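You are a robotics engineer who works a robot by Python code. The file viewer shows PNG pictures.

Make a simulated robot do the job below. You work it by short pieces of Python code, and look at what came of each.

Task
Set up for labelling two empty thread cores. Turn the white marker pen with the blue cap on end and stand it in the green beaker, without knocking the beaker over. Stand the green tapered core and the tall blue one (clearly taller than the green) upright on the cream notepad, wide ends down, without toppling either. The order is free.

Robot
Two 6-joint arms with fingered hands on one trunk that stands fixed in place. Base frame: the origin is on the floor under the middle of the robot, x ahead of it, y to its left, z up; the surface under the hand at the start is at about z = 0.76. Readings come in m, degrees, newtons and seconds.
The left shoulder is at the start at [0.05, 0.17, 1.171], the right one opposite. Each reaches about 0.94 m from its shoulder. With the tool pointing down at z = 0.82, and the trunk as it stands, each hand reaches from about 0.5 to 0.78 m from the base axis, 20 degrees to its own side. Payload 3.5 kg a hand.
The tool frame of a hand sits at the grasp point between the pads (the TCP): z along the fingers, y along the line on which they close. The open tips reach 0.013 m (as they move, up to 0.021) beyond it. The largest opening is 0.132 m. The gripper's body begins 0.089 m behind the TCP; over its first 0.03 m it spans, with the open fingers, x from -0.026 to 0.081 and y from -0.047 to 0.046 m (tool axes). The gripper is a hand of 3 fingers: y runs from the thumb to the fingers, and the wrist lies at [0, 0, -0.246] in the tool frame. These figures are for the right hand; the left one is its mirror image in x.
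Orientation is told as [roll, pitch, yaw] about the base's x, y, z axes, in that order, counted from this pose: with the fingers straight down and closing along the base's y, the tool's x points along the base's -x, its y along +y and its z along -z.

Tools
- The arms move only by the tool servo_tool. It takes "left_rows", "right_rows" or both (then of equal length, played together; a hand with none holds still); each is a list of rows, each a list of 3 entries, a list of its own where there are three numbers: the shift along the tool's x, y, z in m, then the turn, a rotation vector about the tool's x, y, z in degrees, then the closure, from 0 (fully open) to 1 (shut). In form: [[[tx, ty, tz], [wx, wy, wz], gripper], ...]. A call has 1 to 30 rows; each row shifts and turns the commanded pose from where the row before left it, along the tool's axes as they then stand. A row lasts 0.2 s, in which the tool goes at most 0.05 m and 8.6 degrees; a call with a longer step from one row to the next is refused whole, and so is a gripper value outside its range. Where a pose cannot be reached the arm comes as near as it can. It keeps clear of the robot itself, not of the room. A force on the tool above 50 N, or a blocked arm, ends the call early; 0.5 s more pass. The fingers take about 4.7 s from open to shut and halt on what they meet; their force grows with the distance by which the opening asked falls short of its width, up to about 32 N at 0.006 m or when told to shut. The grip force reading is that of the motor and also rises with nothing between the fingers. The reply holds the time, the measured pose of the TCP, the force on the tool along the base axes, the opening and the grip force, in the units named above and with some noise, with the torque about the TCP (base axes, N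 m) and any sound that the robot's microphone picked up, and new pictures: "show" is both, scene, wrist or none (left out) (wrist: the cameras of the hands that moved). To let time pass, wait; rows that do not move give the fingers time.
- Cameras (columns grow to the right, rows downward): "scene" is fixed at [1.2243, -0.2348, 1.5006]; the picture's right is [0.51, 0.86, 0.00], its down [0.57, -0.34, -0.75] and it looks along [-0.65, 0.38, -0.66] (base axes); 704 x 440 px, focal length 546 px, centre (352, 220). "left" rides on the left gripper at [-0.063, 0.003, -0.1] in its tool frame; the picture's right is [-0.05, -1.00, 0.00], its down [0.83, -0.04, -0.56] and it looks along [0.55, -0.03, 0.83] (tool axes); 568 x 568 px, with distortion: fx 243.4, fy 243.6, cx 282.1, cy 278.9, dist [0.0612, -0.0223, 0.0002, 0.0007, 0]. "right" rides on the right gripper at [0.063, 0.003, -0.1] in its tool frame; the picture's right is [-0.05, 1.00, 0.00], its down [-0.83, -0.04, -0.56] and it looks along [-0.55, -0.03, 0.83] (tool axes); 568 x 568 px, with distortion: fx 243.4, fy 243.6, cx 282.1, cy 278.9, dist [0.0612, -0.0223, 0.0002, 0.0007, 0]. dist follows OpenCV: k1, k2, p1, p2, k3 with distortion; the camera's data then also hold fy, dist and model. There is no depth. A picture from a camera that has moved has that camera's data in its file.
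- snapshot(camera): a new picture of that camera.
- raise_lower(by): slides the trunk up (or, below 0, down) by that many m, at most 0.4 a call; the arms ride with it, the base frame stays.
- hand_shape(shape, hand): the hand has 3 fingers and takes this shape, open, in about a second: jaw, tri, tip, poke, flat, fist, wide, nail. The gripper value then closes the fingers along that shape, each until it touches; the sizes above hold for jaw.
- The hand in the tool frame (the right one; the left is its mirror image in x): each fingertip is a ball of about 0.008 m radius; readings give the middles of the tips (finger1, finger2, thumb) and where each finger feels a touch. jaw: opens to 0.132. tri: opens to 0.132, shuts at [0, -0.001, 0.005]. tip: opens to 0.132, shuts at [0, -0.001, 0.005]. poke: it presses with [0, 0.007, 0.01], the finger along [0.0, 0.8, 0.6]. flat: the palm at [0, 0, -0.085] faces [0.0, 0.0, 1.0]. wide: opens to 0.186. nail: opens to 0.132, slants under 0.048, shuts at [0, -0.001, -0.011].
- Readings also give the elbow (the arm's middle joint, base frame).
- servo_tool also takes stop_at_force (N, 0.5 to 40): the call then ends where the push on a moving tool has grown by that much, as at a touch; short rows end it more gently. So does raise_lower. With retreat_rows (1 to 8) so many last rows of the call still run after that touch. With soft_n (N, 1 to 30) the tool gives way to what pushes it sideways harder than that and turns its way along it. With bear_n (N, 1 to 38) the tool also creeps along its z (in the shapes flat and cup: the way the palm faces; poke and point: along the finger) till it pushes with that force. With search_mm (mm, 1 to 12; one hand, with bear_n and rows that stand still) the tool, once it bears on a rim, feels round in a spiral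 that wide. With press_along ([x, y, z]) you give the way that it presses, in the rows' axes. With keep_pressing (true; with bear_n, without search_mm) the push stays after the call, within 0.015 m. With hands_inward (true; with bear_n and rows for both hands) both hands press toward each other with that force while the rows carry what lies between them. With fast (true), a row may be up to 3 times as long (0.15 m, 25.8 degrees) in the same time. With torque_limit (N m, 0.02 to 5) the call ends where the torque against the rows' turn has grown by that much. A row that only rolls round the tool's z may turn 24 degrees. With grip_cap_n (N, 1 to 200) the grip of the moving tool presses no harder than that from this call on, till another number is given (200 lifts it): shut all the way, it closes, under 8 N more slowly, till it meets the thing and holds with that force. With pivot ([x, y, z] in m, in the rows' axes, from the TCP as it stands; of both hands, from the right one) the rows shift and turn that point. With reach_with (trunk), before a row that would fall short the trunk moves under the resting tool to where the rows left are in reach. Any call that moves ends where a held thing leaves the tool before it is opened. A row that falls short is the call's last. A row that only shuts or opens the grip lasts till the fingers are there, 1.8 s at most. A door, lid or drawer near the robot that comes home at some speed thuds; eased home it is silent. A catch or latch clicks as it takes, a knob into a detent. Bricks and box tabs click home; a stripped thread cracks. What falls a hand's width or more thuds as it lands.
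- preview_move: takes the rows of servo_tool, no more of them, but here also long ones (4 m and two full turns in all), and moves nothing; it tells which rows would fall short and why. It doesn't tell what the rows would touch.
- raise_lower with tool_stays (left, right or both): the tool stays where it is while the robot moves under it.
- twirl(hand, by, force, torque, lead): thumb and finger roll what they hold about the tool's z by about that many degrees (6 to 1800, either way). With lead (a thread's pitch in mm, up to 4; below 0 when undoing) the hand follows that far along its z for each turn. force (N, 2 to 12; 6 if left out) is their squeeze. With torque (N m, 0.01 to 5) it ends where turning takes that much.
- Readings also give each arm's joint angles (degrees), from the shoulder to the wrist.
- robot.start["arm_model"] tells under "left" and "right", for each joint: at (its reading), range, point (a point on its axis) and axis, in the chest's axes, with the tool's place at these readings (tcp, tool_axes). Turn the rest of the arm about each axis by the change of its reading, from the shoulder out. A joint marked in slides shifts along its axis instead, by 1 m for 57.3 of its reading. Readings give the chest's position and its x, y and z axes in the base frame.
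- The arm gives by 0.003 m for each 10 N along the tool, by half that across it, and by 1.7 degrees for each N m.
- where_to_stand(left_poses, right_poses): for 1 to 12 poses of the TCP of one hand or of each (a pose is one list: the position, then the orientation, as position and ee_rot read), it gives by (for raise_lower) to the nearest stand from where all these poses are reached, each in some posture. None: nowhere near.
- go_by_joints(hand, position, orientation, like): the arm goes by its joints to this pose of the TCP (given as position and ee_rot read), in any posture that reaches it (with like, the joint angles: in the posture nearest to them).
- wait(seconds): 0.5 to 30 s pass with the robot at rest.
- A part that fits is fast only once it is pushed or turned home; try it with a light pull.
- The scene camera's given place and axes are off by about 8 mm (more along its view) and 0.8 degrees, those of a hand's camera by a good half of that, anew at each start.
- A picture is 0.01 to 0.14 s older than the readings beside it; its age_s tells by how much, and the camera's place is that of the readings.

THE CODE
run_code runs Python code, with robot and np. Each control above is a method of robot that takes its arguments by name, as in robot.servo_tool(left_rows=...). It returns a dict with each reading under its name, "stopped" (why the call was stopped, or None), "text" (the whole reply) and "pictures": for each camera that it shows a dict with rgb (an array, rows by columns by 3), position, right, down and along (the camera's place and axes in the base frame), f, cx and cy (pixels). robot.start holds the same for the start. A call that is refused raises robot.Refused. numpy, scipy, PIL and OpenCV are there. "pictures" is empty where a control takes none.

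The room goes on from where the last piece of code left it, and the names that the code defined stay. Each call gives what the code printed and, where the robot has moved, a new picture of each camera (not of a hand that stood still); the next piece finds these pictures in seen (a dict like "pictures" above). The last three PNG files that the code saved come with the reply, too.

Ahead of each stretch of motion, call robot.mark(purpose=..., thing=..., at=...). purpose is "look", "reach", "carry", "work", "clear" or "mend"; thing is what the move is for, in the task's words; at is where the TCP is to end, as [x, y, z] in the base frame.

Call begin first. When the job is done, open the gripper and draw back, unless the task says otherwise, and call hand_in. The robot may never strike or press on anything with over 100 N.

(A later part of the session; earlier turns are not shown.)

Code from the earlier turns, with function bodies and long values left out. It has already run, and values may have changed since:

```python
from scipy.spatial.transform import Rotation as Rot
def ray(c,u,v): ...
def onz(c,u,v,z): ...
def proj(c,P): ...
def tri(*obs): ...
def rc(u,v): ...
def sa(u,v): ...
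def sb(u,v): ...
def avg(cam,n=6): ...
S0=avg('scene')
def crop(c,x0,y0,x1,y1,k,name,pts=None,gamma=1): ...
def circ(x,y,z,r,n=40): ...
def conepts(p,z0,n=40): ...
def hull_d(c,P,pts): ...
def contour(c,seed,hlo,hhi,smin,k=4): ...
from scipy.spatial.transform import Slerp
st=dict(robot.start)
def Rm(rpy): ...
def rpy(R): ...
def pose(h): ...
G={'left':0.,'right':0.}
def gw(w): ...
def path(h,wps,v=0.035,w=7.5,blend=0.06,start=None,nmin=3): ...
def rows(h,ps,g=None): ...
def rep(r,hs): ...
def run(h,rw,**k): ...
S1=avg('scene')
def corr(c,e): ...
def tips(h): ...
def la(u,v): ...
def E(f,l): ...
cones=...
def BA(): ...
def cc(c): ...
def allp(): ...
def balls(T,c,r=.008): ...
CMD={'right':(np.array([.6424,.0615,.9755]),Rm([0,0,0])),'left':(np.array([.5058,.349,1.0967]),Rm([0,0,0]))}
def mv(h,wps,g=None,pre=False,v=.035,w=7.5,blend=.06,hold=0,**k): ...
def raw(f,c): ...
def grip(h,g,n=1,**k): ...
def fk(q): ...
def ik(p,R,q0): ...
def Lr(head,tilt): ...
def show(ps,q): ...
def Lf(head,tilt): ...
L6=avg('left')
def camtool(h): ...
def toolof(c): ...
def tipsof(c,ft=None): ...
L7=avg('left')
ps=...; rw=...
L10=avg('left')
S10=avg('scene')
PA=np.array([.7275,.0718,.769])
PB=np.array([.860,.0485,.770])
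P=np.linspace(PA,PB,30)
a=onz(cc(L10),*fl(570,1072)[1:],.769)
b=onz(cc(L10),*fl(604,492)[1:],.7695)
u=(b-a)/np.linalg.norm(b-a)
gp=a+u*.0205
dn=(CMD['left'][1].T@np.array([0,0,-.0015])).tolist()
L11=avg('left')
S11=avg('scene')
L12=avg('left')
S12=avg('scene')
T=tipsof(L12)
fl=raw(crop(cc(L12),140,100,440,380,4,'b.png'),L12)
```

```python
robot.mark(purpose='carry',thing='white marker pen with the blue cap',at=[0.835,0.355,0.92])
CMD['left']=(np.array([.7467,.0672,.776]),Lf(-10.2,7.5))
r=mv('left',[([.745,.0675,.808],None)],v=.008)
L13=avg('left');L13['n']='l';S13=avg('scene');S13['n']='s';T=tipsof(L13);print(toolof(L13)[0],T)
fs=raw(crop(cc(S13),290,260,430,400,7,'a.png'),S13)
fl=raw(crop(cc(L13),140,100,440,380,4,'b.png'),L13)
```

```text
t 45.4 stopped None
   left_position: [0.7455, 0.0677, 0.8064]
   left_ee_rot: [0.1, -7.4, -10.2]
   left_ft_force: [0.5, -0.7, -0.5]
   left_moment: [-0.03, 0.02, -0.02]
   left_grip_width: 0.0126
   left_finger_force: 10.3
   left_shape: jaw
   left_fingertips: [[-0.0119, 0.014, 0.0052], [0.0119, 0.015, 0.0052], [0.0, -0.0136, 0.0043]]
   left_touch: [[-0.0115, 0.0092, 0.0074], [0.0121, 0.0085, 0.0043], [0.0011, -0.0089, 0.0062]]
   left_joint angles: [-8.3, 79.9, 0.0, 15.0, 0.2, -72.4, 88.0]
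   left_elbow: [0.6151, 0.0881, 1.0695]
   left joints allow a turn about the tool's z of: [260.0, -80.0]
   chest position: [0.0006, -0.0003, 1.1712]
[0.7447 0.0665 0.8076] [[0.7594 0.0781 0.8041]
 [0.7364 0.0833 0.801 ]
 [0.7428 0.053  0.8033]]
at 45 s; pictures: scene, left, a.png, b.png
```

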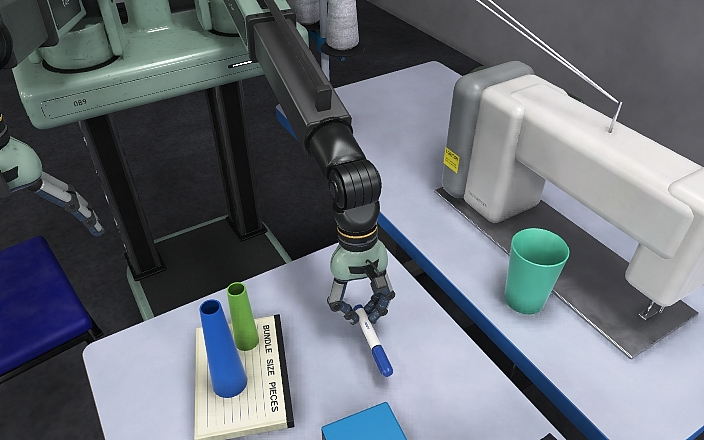

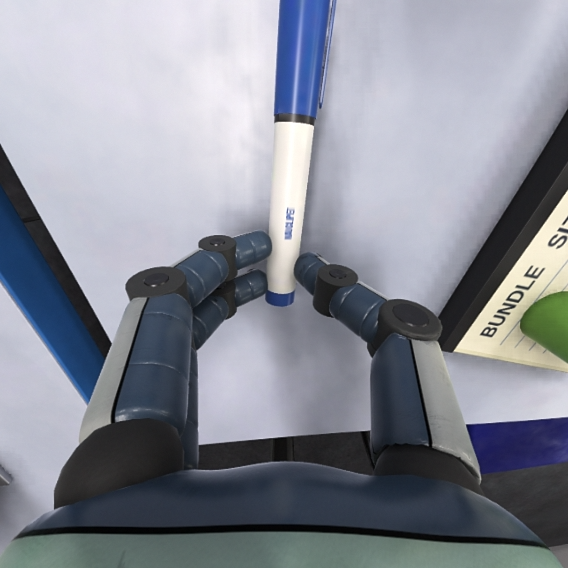

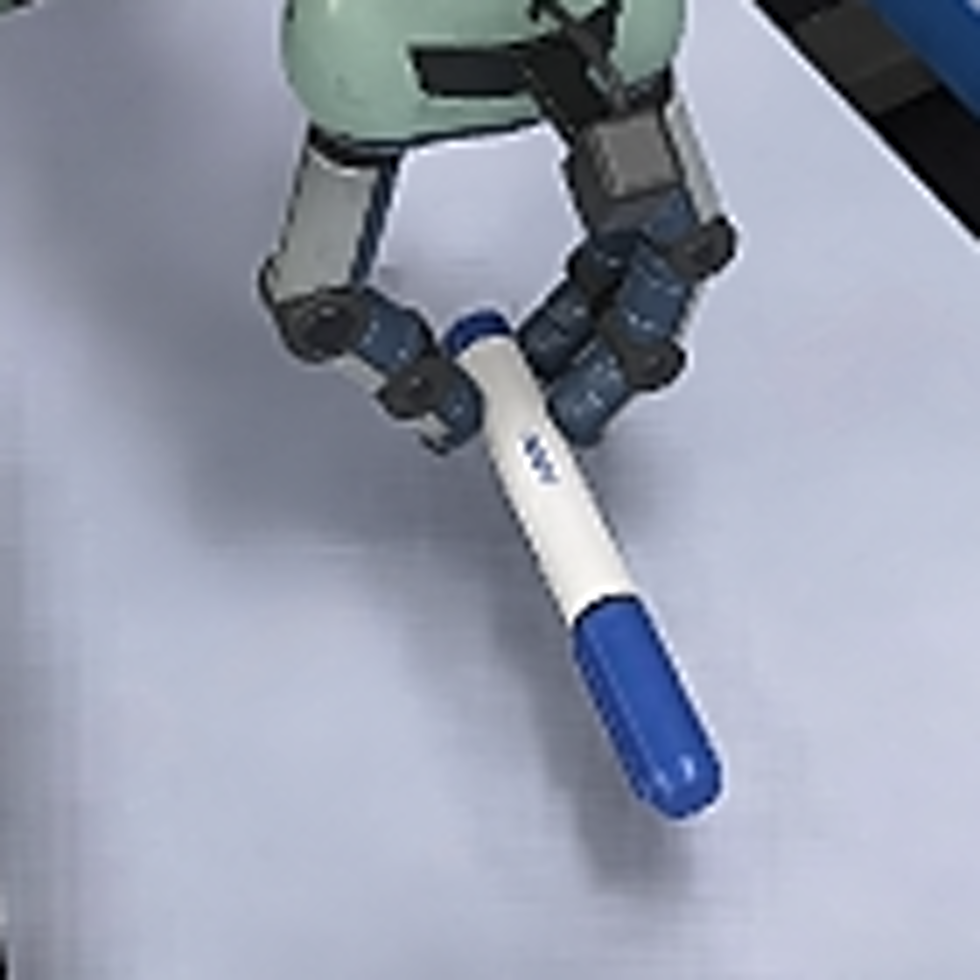

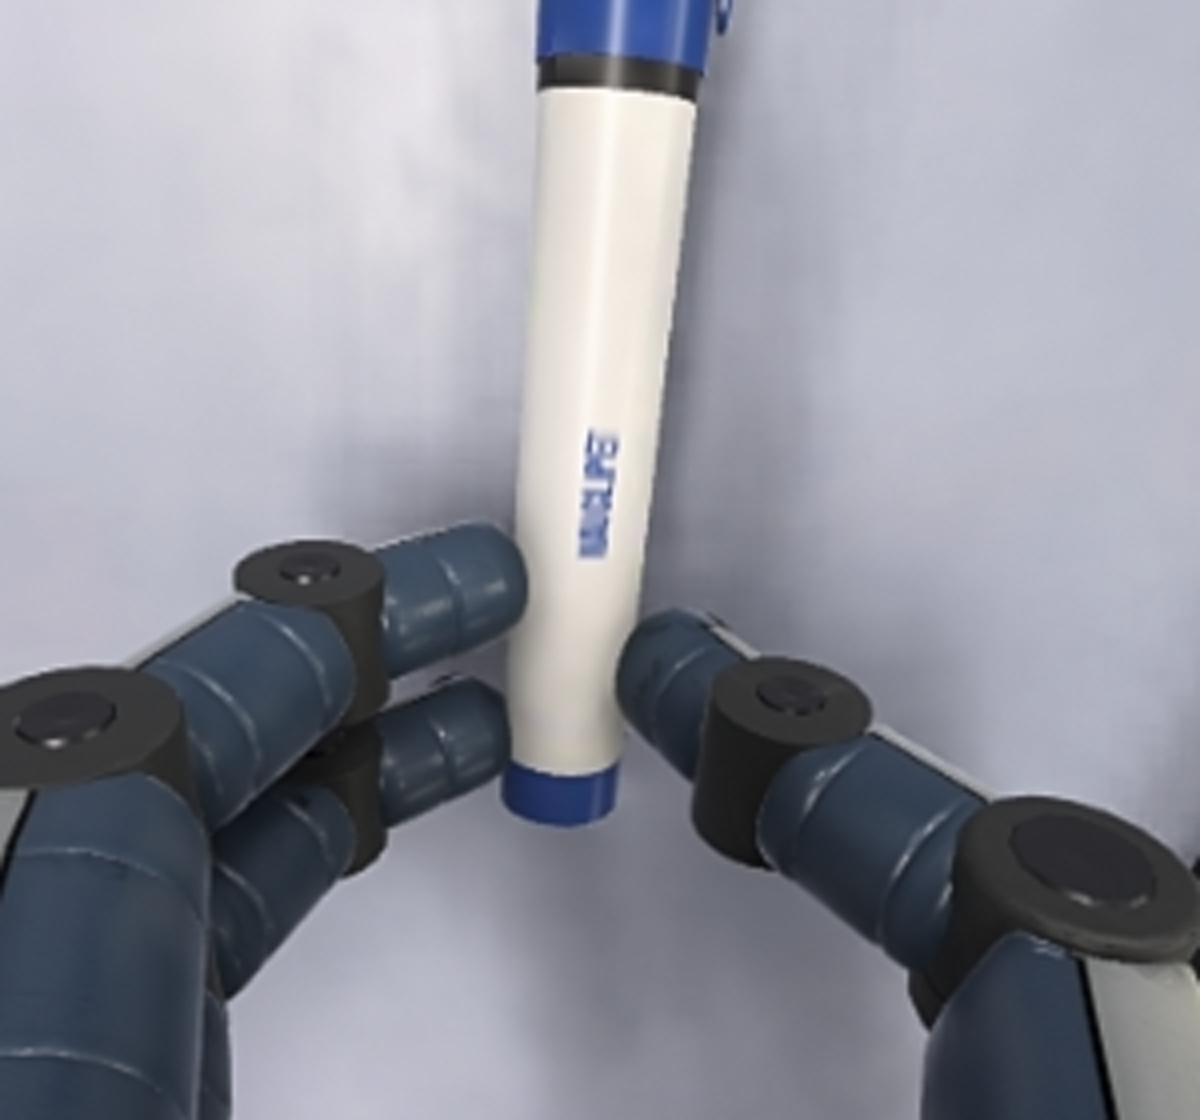

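```python
p12,R12=toolof(L12);p12[2]=.7768
c=cc(L12);c['position']=c['position']+[0,0,-.0014]
a=onz(c,*fl(560,797)[1:],.769);b=onz(c,*fl(620,75)[1:],.7695);u=(b-a)/np.linalg.norm(b-a)
tipL,res=tri((cc(L6),140+1156.5/4-.5,60+228.5/4-.5),(cc(L7),468.5,121),(cc(S1),260+645.5/5-.5,130+1272.5/5-.5));LEN=np.linalg.norm(tipL-[.7265,.0707,.769]);print('len',LEN,tipL,res)
penA=R12.T@(a-p12);penB=R12.T@(a+u*LEN-p12);print(penA,penB)
p13,R13=toolof(L13)
def tt(l,s_): P,e=tri((cc(L13),)+l,(cc(S13),)+fs(*s_)[1:]);return R13.T@(P-p13),e
print(tt(fl(309,566)[1:],(657,363)),tt(fl(65,717)[1:],(712,250)),tt(fl(793,693)[1:],(415,385)),tt((420,314),(330,322)),sep='\n')
# beaker: add the rim's near edge seen in L6
e=np.array([[(u_+.5)/4-.5,(v_+.5)/4-.5] for u_,v_ in[(3,172),(60,290),(105,420),(120,520),(108,620),(70,690)]])
print([ (np.linalg.norm(onz(cc(L6),*q,z)[:2]-cones['beaker']['p'][:2]).round(4)) for z in(.896,.892) for q in e])
print(np.abs(S13['rgb'][225:318,500:572].astype(int)-S0['rgb'][225:318,500:572]).mean())
print('machine: pillar foot',onz(cc(S0),*sa(990,445)[1:],.764),'needle',onz(cc(S0),*sa(1295,632)[1:],.768))
def ony(c,u,v,y):p,d=ray(c,u,v);return p+d*(y-p[1])/d[1]
for q in[(1252,555),(1325,612),(1285,490),(1345,375),(1035,322),(1045,215)]:print(q,ony(cc(S0),*sa(*q)[1:],.45))
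```

```text
len 0.1346512609931917 [0.8594 0.0488 0.7699] [array([ 1.6, -0.1]), array([-1.8,  0.4]), array([0.2, 0. ])]
[ 0.0215 -0.      0.005 ] [-0.112  -0.0027  0.0221]
(array([-0.021 ,  0.0307, -0.0107]), [array([-4.7, -1.1]), array([-1.2,  0.3])])
(array([-0.011 ,  0.0502, -0.0288]), [array([-4.4,  2.6]), array([-0.6,  0.9])])
(array([-0.0121, -0.0235, -0.0172]), [array([-0.4, -0.8]), array([-0.2, -0.1])])
(array([-0.0161, -0.0432, -0.047 ]), [array([-0. , -0.2]), array([-0.,  0.])])
[np.float64(0.0476), np.float64(0.0479), np.float64(0.0487), np.float64(0.0493), np.float64(0.0495), np.float64(0.0492), np.float64(0.0449), np.float64(0.0446), np.float64(0.0453), np.float64(0.046), np.float64(0.0466), np.float64(0.047)]
1.7849462365591398
machine: pillar foot [0.6511 0.4526 0.764 ] needle [0.9751 0.5091 0.768 ]
(1252, 555) [0.9393 0.45   0.8644]
(1325, 612) [1.007 0.45  0.863]
(1285, 490) [0.9403 0.45   0.9378]
(1345, 375) [0.9429 0.45   1.05  ]
(1035, 322) [0.672  0.45   0.9324]
(1045, 215) [0.655  0.45   1.0355]
at 45 s; pictures: none, as the robot has not moved
```

```python
BK=np.array([.835,.355]);ZR=.894;ZF=.764
def handpts(op=.0):
    o=[]
    for x,ch in((-.012,0),(.012,0),(0,1)):
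        J=np.array([[x,.0145+op,.005,.0095],[x,.031+op*.8,-.011,.011],[x,.048+op*.5,-.036,.013],[x,.03,-.09,.014]] if ch==0 else [[x,-.0136-op,.004,.0095],[x,-.024-op*.8,-.017,.013],[x,-.043-op*.5,-.047,.017],[x,-.028,-.095,.017]])
        for i in range(3):o+=list(np.linspace(J[i],J[i+1],7))
    o+=[[-.063,.003,-.105,.025],[0,0,-.12,.048]]
    return np.array(o)
def wall_d(P):
    r=np.linalg.norm(P[:,:2]-BK,axis=1);q=np.stack([r,P[:,2]],1);A=np.array([.0317,.761]);B=np.array([.045,ZR-.001])
    t=np.clip((q-A)@(B-A)/((B-A)@(B-A)),0,1);return np.linalg.norm(q-A-t[:,None]*(B-A),axis=1)-.0013
HP=np.vstack([handpts(0),handpts(.008)]);PP=np.linspace(penA,penB,20)
def clear(p,R): return (wall_d(p+HP[:,:3]@R.T)-HP[:,3]).min(),(wall_d(p+PP@R.T)-.0095).min(),(p+R@penB)[2]-ZF
HD=38
for phi in(7,15,20,25,30):
    best=None
    for d in np.arange(-.02,.03,.002):
        for z in np.arange(.89,.94,.001):
            p=np.r_[BK+d*np.array([np.cos(np.radians(HD)),np.sin(np.radians(HD))]),z];c=clear(p,Lr(HD,90-phi))
            if c[0]>.005 and c[1]>.008 and(best is None or c[2]<best[0][2]):best=(np.array(c),d,p)
    print(phi,best)
```

```text
7 (array([0.0051, 0.0135, 0.0431]), np.float64(-0.02), array([0.8192, 0.3427, 0.921 ]))
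15 (array([0.005 , 0.022 , 0.0401]), np.float64(0.005999999999999978), array([0.8397, 0.3587, 0.918 ]))
20 (array([0.0051, 0.0094, 0.0402]), np.float64(0.001999999999999981), array([0.8366, 0.3562, 0.917 ]))
25 (array([0.0052, 0.0096, 0.0401]), np.float64(0.011999999999999972), array([0.8445, 0.3624, 0.915 ]))
30 (array([0.0054, 0.0083, 0.0419]), np.float64(0.019999999999999966), array([0.8508, 0.3673, 0.914 ]))
at 45 s; pictures: none, as the robot has not moved
```

```python
RB=Lr(HD,75);R0_=CMD['left'][1]
sl=Slerp([0,1],Rot.from_matrix([R0_,RB]))
HOV=np.array([.839,.358,1.03])
ps=path('left',[([.742,.10,.90],sl(.17).as_matrix()),([.775,.24,1.04],sl(.68).as_matrix()),([.835,.35,1.05],sl(.98).as_matrix()),(HOV,RB)],v=.025,w=6.3,blend=.05,start=CMD['left'])
q=np.array(st['left_joint angles'])
for p,R in ps:
    q=ik(p,R,q);H=p+HP[:,:3]@R.T
    print(p.round(3),(p+R@penB).round(3),q.round(0),np.round(clear(p,R)[:2],3),(H[:,1]+HP[:,3]).max().round(3))
rw=rows('left',ps);print(len(rw),robot.preview_move(left_rows=rw[:30])['text'])
print(ik(np.array([.839,.358,.917]),RB,q))
```

```text
[0.745 0.068 0.808] [0.857 0.045 0.801] [ -8.  80.  -0.  15.   0. -72.  88.] [0.193 0.252] 0.135
[0.745 0.07  0.816] [0.856 0.045 0.807] [ -8.  81.  -0.  15.  -1. -74.  87.] [0.191 0.249] 0.137
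[0.744 0.076 0.831] [0.854 0.045 0.82 ] [ -9.  82.  -0.  15.  -3. -76.  85.] [0.186 0.243] 0.14
[0.744 0.084 0.854] [0.85  0.046 0.838] [ -9.  84.   0.  15.  -7. -79.  81.] [0.18  0.233] 0.146
[0.743 0.092 0.875] [0.846 0.047 0.855] [-10.  85.  -0.  15. -10. -82.  77.] [0.176 0.222] 0.151
[0.744 0.102 0.894] [0.843 0.051 0.869] [-11.  87.   0.  15. -14. -84.  73.] [0.174 0.21 ] 0.156
[0.745 0.112 0.91 ] [0.84  0.056 0.879] [-11.  88.  -0.  15. -18. -86.  68.] [0.172 0.198] 0.162
[0.748 0.123 0.923] [0.837 0.062 0.886] [-11.  88.   0.  15. -21. -87.  64.] [0.166 0.187] 0.168
[0.75  0.135 0.935] [0.834 0.07  0.892] [-11.  89.   0.  15. -25. -87.  59.] [0.161 0.176] 0.174
[0.753 0.146 0.946] [0.831 0.079 0.897] [-12.  89.  -0.  15. -29. -87.  54.] [0.155 0.167] 0.182
[0.756 0.158 0.958] [0.827 0.088 0.902] [-12.  90.   0.  15. -32. -87.  50.] [0.15 0.16] 0.19
[0.758 0.17  0.97 ] [0.824 0.099 0.908] [-12.  90.  -0.  15. -36. -86.  45.] [0.148 0.154] 0.2
[0.761 0.181 0.981] [0.82  0.111 0.913] [-12.  90.  -0.  15. -39. -85.  40.] [0.147 0.15 ] 0.209
[0.764 0.193 0.993] [0.816 0.123 0.919] [-12.  90.   0.  14. -43. -84.  35.] [0.147 0.147] 0.219
[0.767 0.205 1.005] [0.812 0.137 0.925] [-11.  90.   0.  14. -46. -82.  31.] [0.149 0.144] 0.228
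[0.77  0.216 1.016] [0.808 0.151 0.931] [-11.  90.  -0.  13. -49. -79.  26.] [0.148 0.14 ] 0.238
[0.773 0.228 1.027] [0.805 0.167 0.936] [-10.  90.   0.  13. -52. -77.  21.] [0.147 0.133] 0.248
[0.778 0.241 1.035] [0.803 0.184 0.939] [-10.  90.   0.  12. -55. -73.  17.] [0.146 0.123] 0.259
[0.784 0.256 1.04 ] [0.804 0.204 0.94 ] [ -9.  89.  -0.  12. -57. -69.  13.] [0.142 0.108] 0.275
[0.792 0.271 1.043] [0.806 0.225 0.939] [ -7.  89.  -0.  12. -60. -65.   9.] [0.138 0.089] 0.292
[0.8   0.286 1.044] [0.809 0.247 0.937] [ -6.  88.   0.  11. -62. -60.   5.] [0.136 0.069] 0.309
[0.809 0.302 1.046] [0.813 0.27  0.936] [ -4.  87.  -0.  11. -64. -55.   1.] [0.134 0.05 ] 0.326
[0.817 0.317 1.047] [0.817 0.293 0.935] [ -2.  86.   0.  11. -67. -50.  -3.] [0.132 0.036] 0.343
[0.825 0.332 1.046] [0.822 0.316 0.933] [  0.  85.   0.  11. -69. -44.  -6.] [0.131 0.029] 0.359
[0.833 0.346 1.04 ] [0.827 0.337 0.927] [  2.  84.  -0.  11. -71. -39.  -8.] [0.116 0.031] 0.374
[0.837 0.354 1.034] [0.83  0.349 0.92 ] [  3.  83.   0.  11. -73. -36.  -9.] [0.104 0.035] 0.383
[0.839 0.358 1.03 ] [0.831 0.355 0.916] [  4.  83.   0.  11. -74. -34.  -9.] [0.097 0.037] 0.387
26 every row is in reach
left fingertips at the last pose, as now bent (base frame): [[0.849, 0.349, 1.015], [0.854, 0.352, 1.039], [0.833, 0.372, 1.027]]
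[  3.93    72.4419  -0.      12.2198 -89.4088 -32.7495   9.2394]
at 45 s; pictures: scene
```

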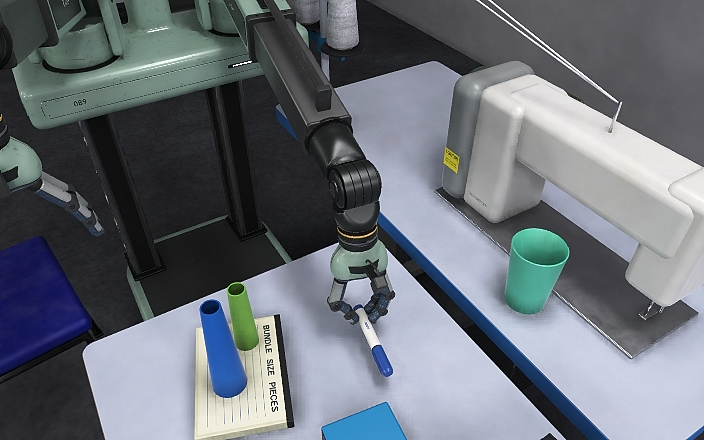

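```python
robot.mark(purpose='carry',thing='white marker pen with the blue cap',at=[0.839,0.358,0.917])
r=run('left',rw);CMD['left']=ps[-1] if not r['stopped'] else pose('left')
L14=avg('left');L14['n']='l';S14=avg('scene');S14['n']='s';T=tipsof(L14);p,R=toolof(L14);print(p)
BP=np.vstack([circ(*BK,ZR,.046,80),circ(*BK,.761,.033,60)])
P=np.vstack([p+PP@R.T,BP])
fs=raw(crop(cc(S14),440,90,640,330,5,'a.png',np.vstack([P,balls(T,S14)])),S14)
fl=raw(crop(cc(L14),100,0,500,380,3,'b.png',P),L14)
```

```text
t 51.0 stopped None
   left_position: [0.8385, 0.3588, 1.0312]
   left_ee_rot: [-0.2, 75.0, -142.1]
   left_ft_force: [0.2, 0.0, -0.7]
   left_moment: [0.04, -0.01, 0.01]
   left_grip_width: 0.0126
   left_finger_force: 10.1
   left_shape: jaw
   left_fingertips: [[-0.0119, 0.014, 0.0052], [0.0119, 0.015, 0.0052], [0.0, -0.0136, 0.0043]]
   left_touch: [[-0.0112, 0.0089, 0.0072], [0.0115, 0.0094, 0.0047], [-0.0001, -0.0082, 0.0063]]
   left_joint angles: [4.0, 82.8, 0.0, 10.8, -73.9, -34.4, -9.4]
   left_elbow: [0.5533, 0.205, 1.1045]
   left joints allow a turn about the tool's z of: [160.0, -180.0]
   chest position: [0.0006, -0.0001, 1.1712]
[0.8388 0.3586 1.0307]
at 51 s; pictures: scene, left, a.png, b.png
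```

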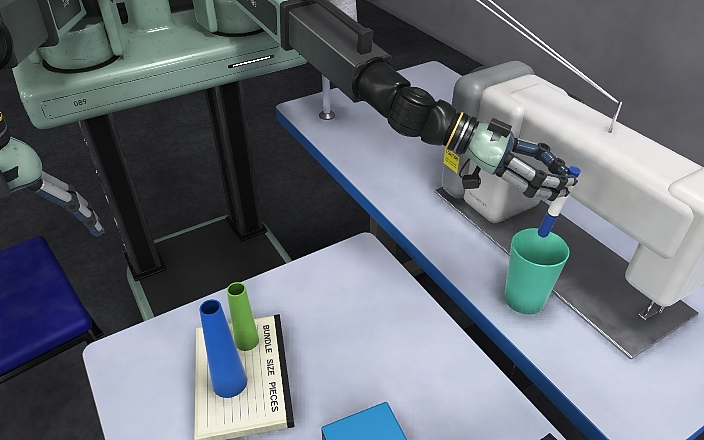

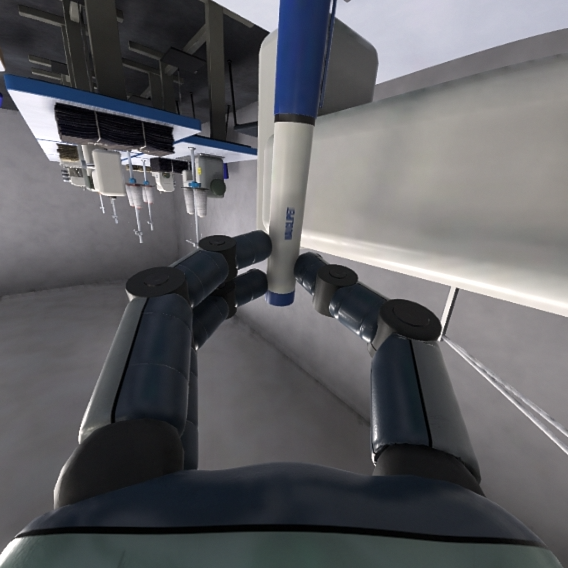

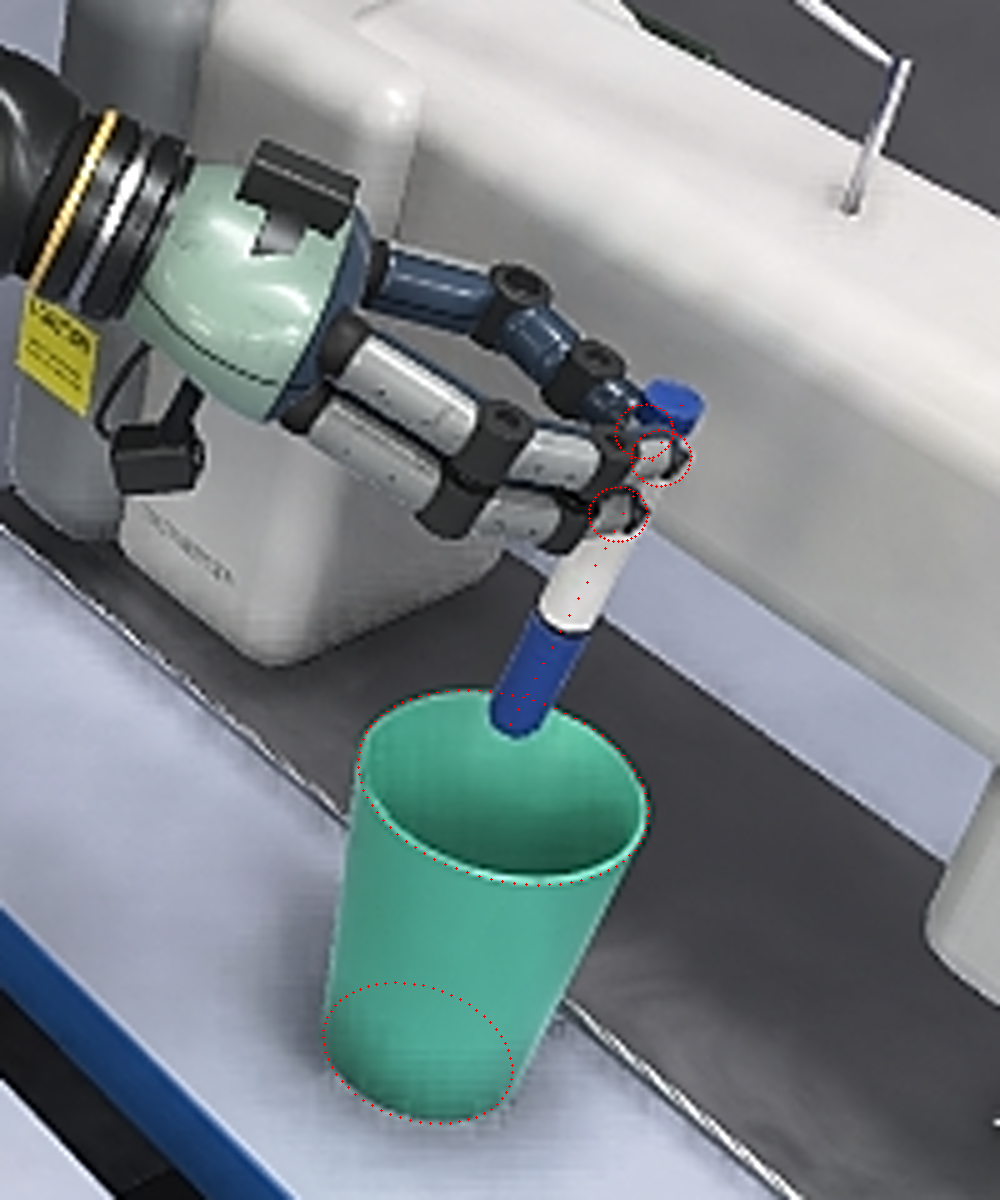

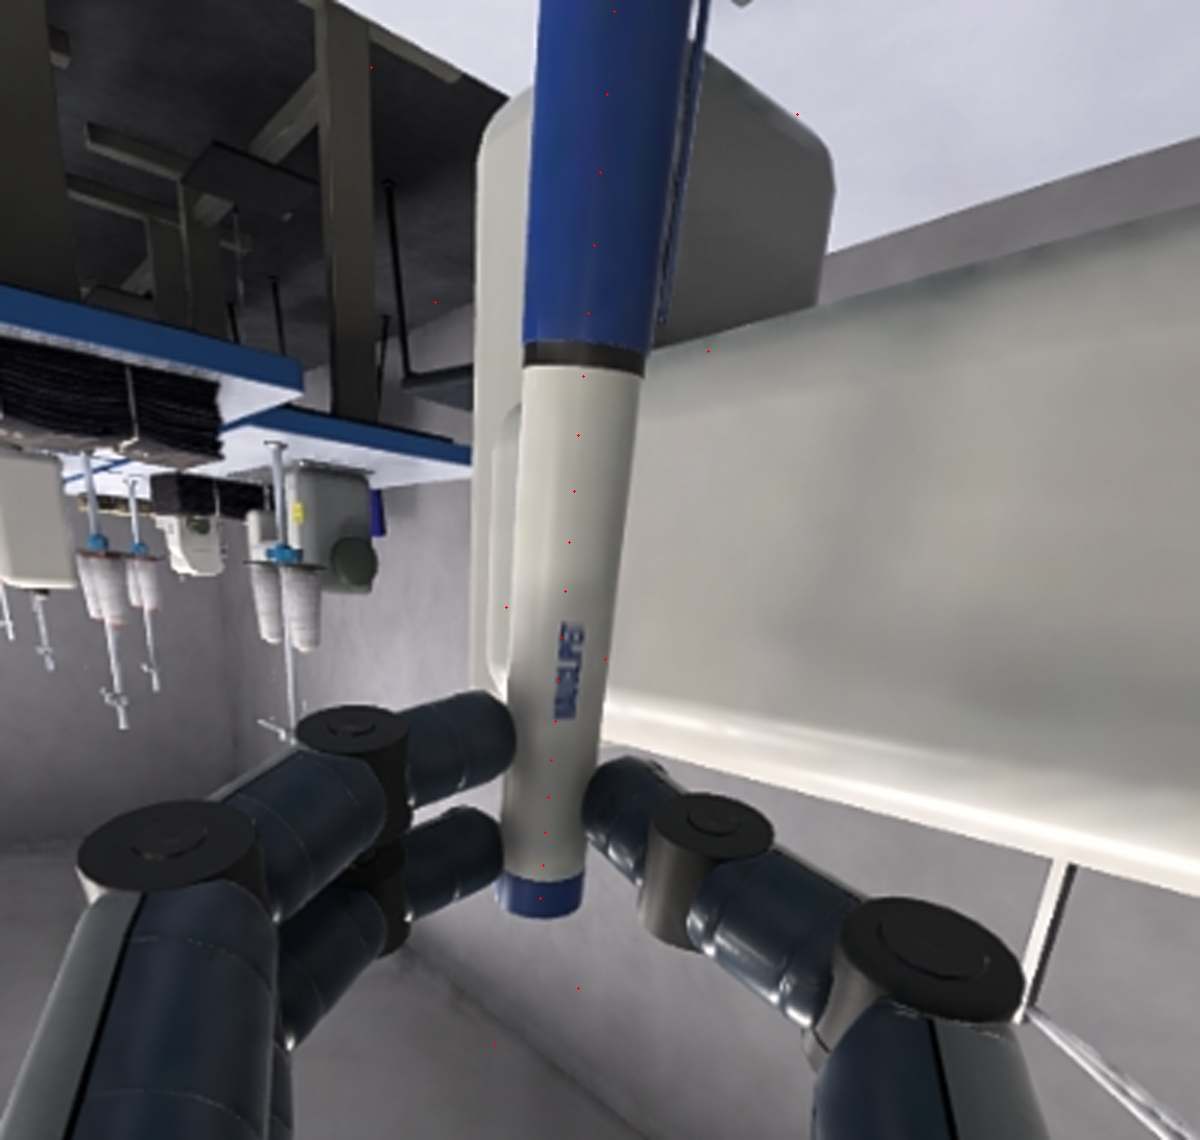

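```python
r=mv('left',[([.839,.358,.933],None)],v=.018)
L15=avg('left');L15['n']='l';S15=avg('scene');S15['n']='s';T=tipsof(L15);p,R=toolof(L15);print(p)
P=np.vstack([p+PP@R.T,circ(*BK,ZR,.046,80)])
fs=raw(crop(cc(S15),420,120,620,330,5,'a.png',np.vstack([P,balls(T,S15)])),S15)
fl=raw(crop(cc(L15),80,0,520,380,3,'b.png',P),L15)
```

```text
t 53.0 stopped None
   left_position: [0.837, 0.3562, 0.9312]
   left_ee_rot: [-0.1, 74.9, -141.8]
   left_ft_force: [-0.3, -0.2, 0.7]
   left_moment: [0.01, 0.0, -0.02]
   left_grip_width: 0.0121
   left_finger_force: 9.7
   left_shape: jaw
   left_fingertips: [[-0.0119, 0.014, 0.0052], [0.0119, 0.015, 0.0052], [0.0, -0.0136, 0.0043]]
   left_touch: [[-0.011, 0.0091, 0.0068], [0.012, 0.008, 0.0052], [0.0006, -0.0081, 0.0057]]
   left_joint angles: [3.9, 73.8, 0.0, 11.8, -87.2, -33.0, 6.7]
   left_elbow: [0.5548, 0.2068, 1.0249]
   left joints allow a turn about the tool's z of: [180.0, -160.0]
   chest position: [0.0006, -0.0001, 1.1712]
[0.8363 0.3566 0.9332]
at 53 s; pictures: scene, left, a.png, b.png
```

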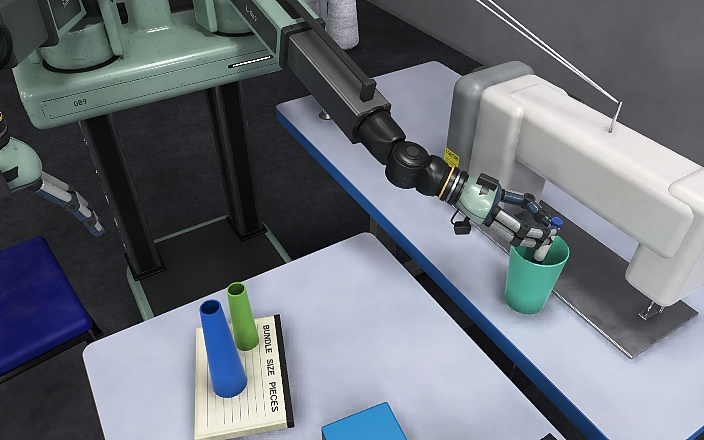

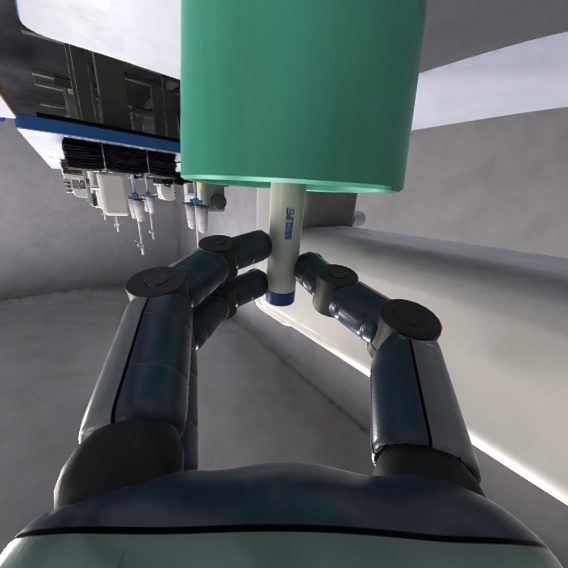

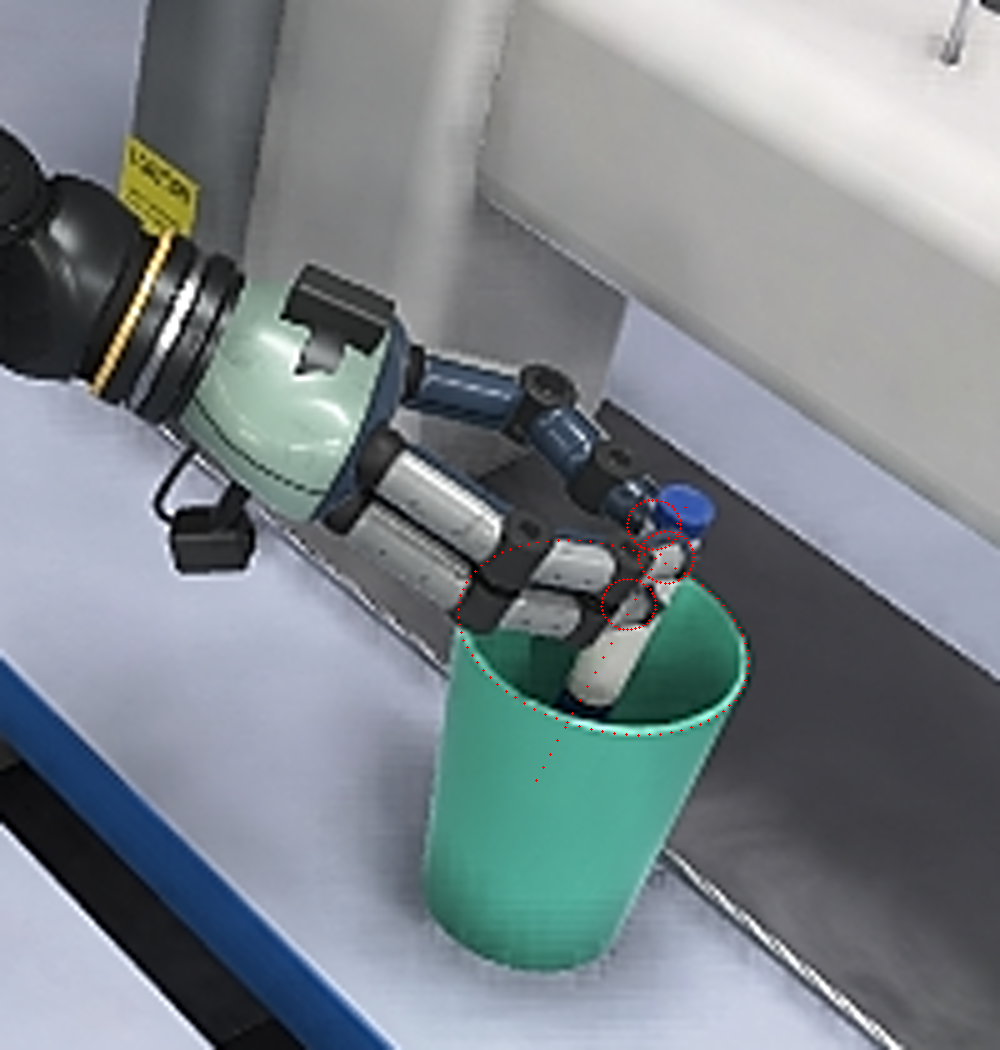

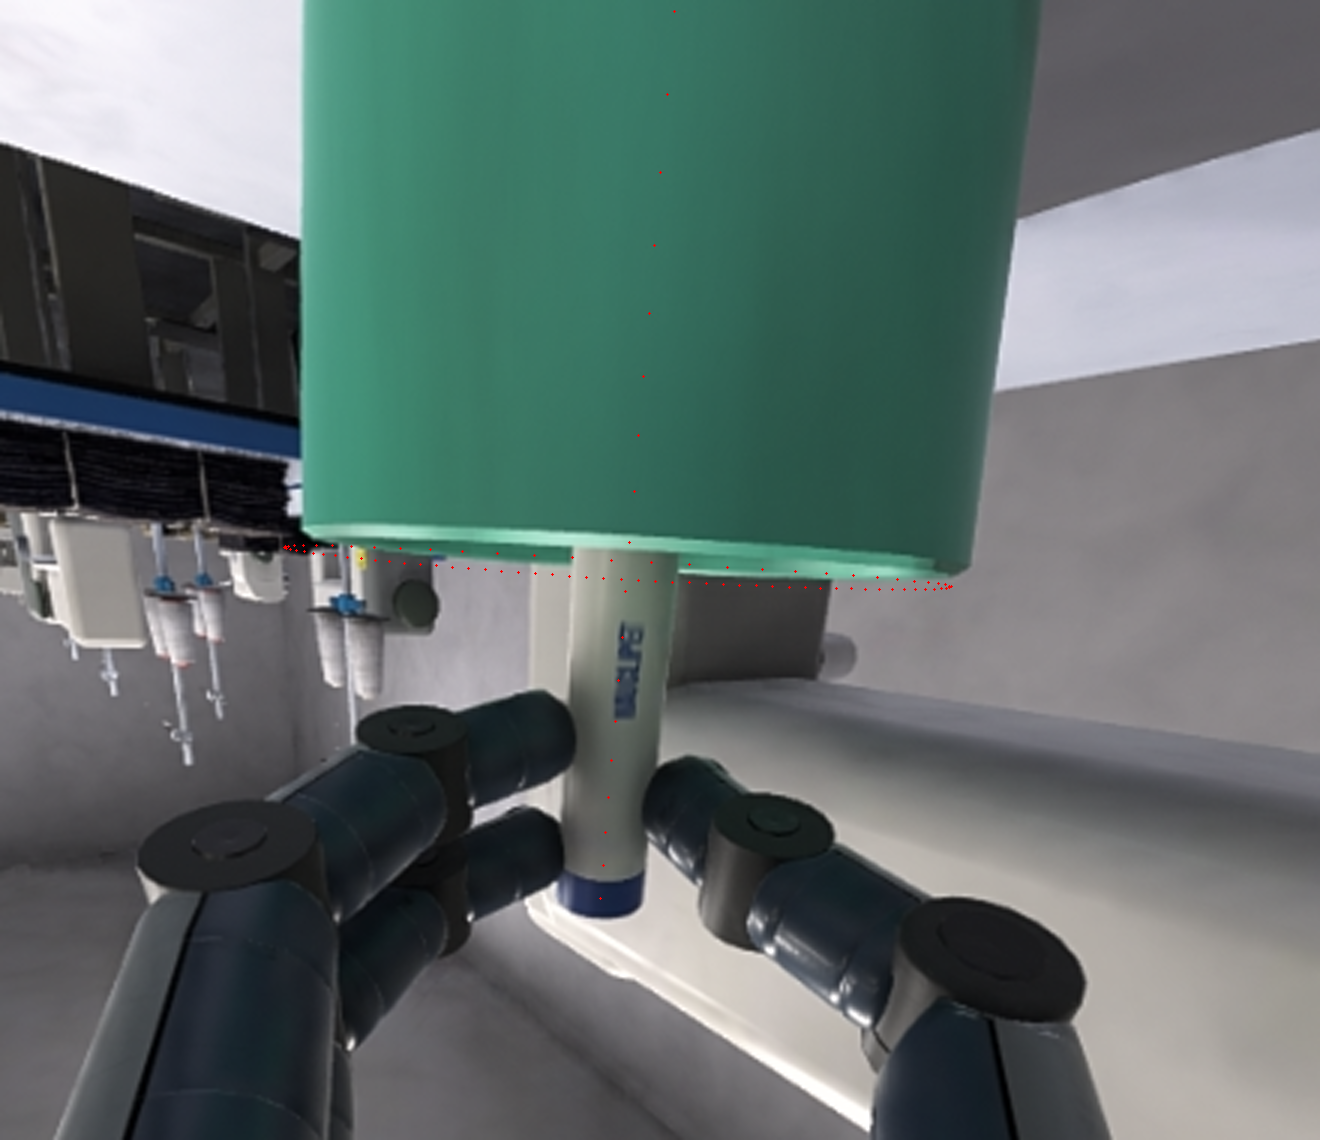

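```python
p=CMD['left'][0]+[.001,.003,-.0185]
r=mv('left',[(p,None)],v=.004,stop_at_force=2.0)
L16=avg('left');L16['n']='l';S16=avg('scene');S16['n']='s'
fs=raw(crop(cc(S16),420,120,620,330,5,'a.png'),S16)
fl=raw(crop(cc(L16),80,80,520,380,3,'b.png',gamma=.7),L16)
```

```text
t 54.8 stopped None
   left_position: [0.8401, 0.3609, 0.9129]
   left_ee_rot: [-0.1, 74.9, -141.8]
   left_ft_force: [0.6, 0.6, -0.6]
   left_moment: [0.0, 0.0, 0.02]
   left_grip_width: 0.0121
   left_finger_force: 9.7
   left_shape: jaw
   left_fingertips: [[-0.0119, 0.014, 0.0052], [0.0119, 0.015, 0.0052], [0.0, -0.0136, 0.0043]]
   left_touch: [[-0.0108, 0.0098, 0.0068], [0.012, 0.0087, 0.0055], [-0.0005, -0.0087, 0.006]]
   left_joint angles: [4.2, 72.3, 0.0, 12.3, -89.7, -32.6, 9.5]
   left_elbow: [0.557, 0.2086, 1.0091]
   left joints allow a turn about the tool's z of: [180.0, -160.0]
   chest position: [0.0006, -0.0001, 1.1712]
at 55 s; pictures: scene, left, a.png, b.png
```

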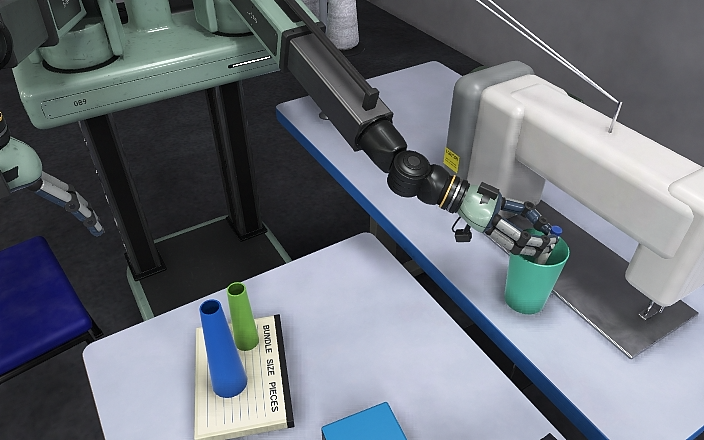

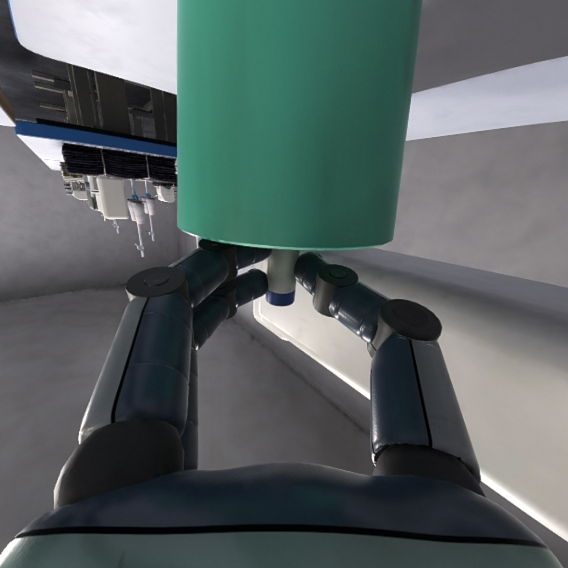

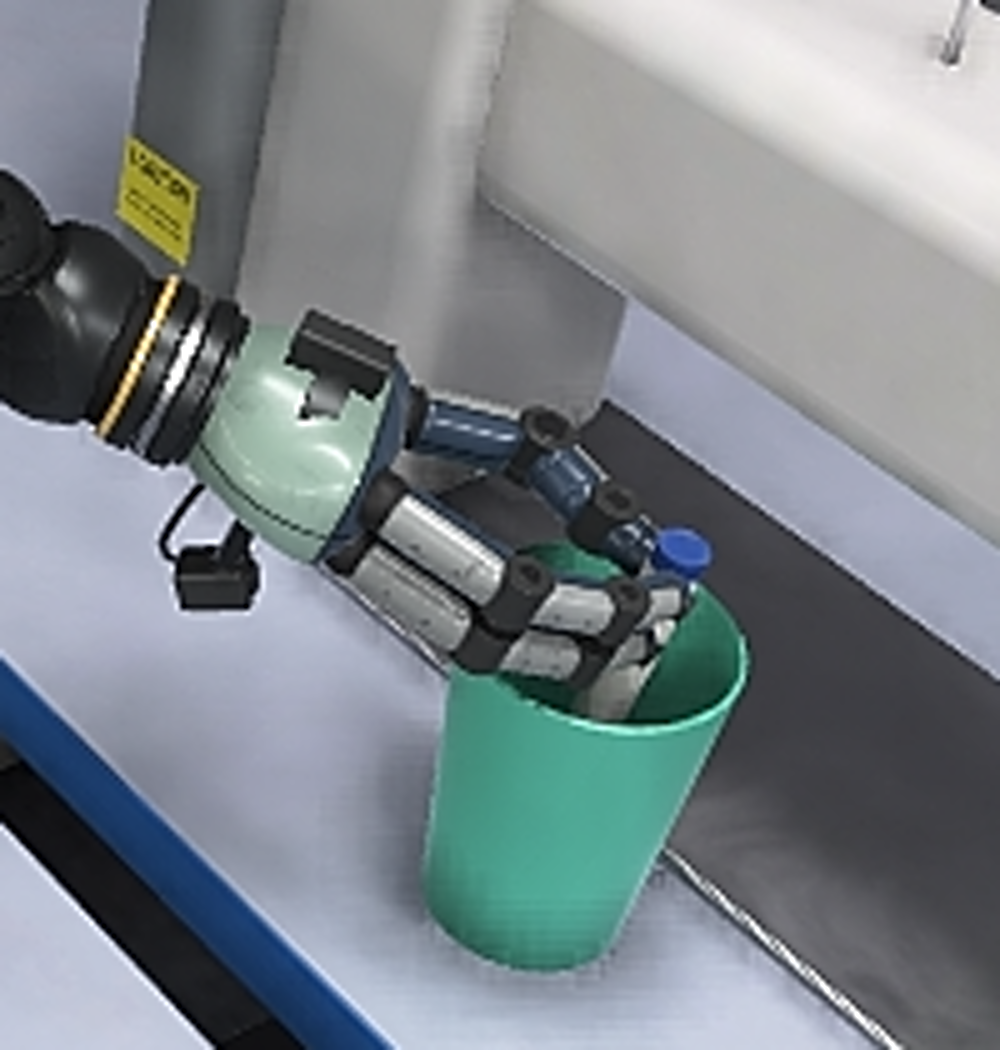

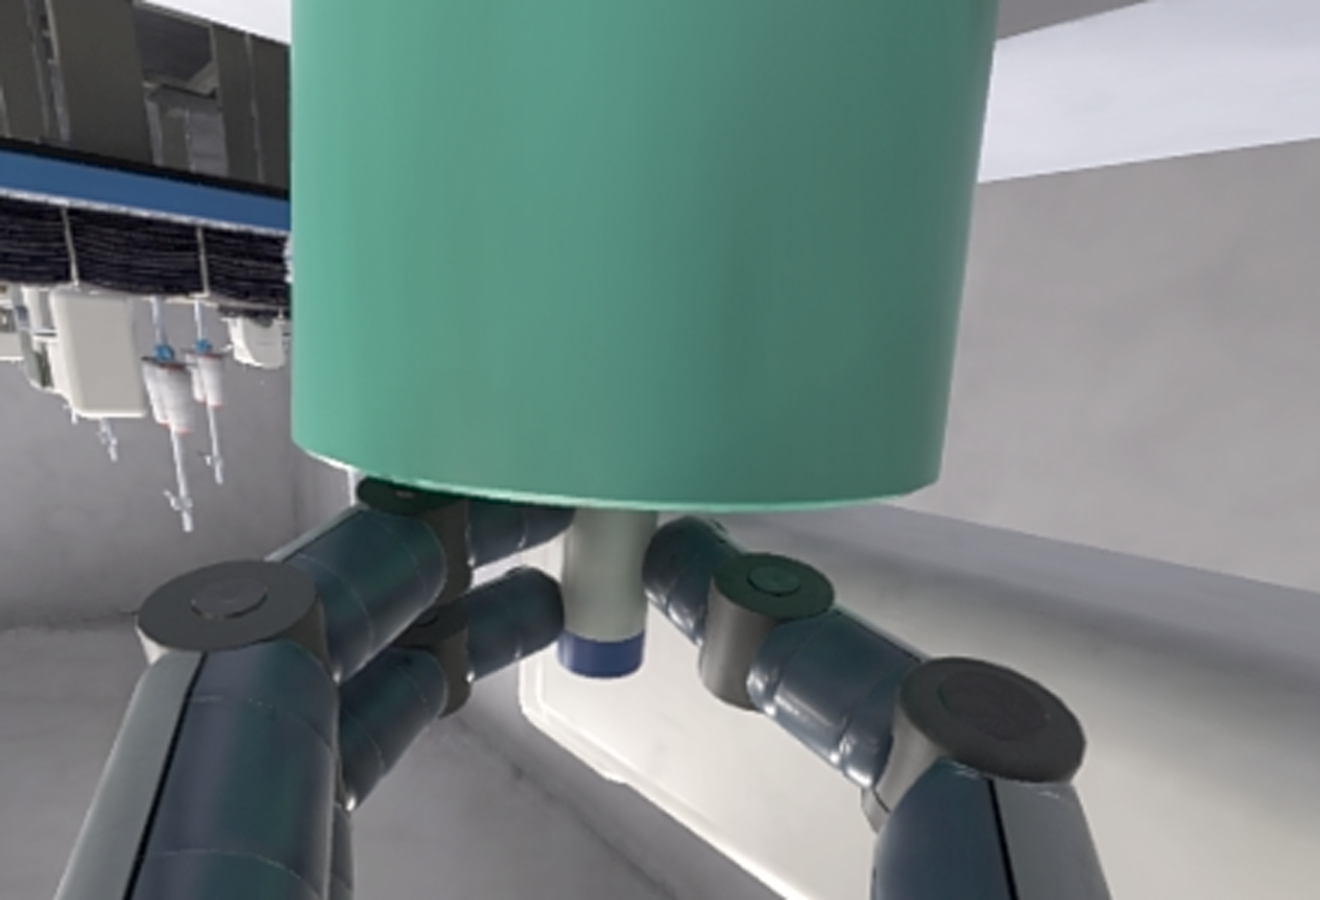

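```python
robot.mark(purpose='clear',thing='white marker pen with the blue cap',at=[0.72,0.24,1.02])
r=grip('left',gw(.027),2)
L17=avg('left');L17['n']='l';S17=avg('scene');S17['n']='s'
fs=raw(crop(cc(S17),420,120,620,330,5,'a.png'),S17)
```

```text
t 55.9 stopped None
   left_position: [0.8401, 0.3608, 0.9128]
   left_ee_rot: [-0.1, 74.8, -141.8]
   left_ft_force: [-0.3, 0.5, 0.4]
   left_mean force: [-0.01, -0.29, -0.44]
   left_moment: [0.02, 0.05, -0.03]
   left_grip_width: 0.0258
   left_finger_force: 0.1
   left_shape: jaw
   left_fingertips: [[-0.0123, 0.0221, 0.0063], [0.0118, 0.0208, 0.006], [0.0005, -0.0223, 0.0045]]
   left_joint angles: [4.2, 72.3, 0.0, 12.3, -89.6, -32.6, 9.5]
   left_elbow: [0.557, 0.2086, 1.0091]
   left joints allow a turn about the tool's z of: [180.0, -160.0]
   chest position: [0.0006, -0.0001, 1.1712]
at 56 s; pictures: scene, left, a.png
```

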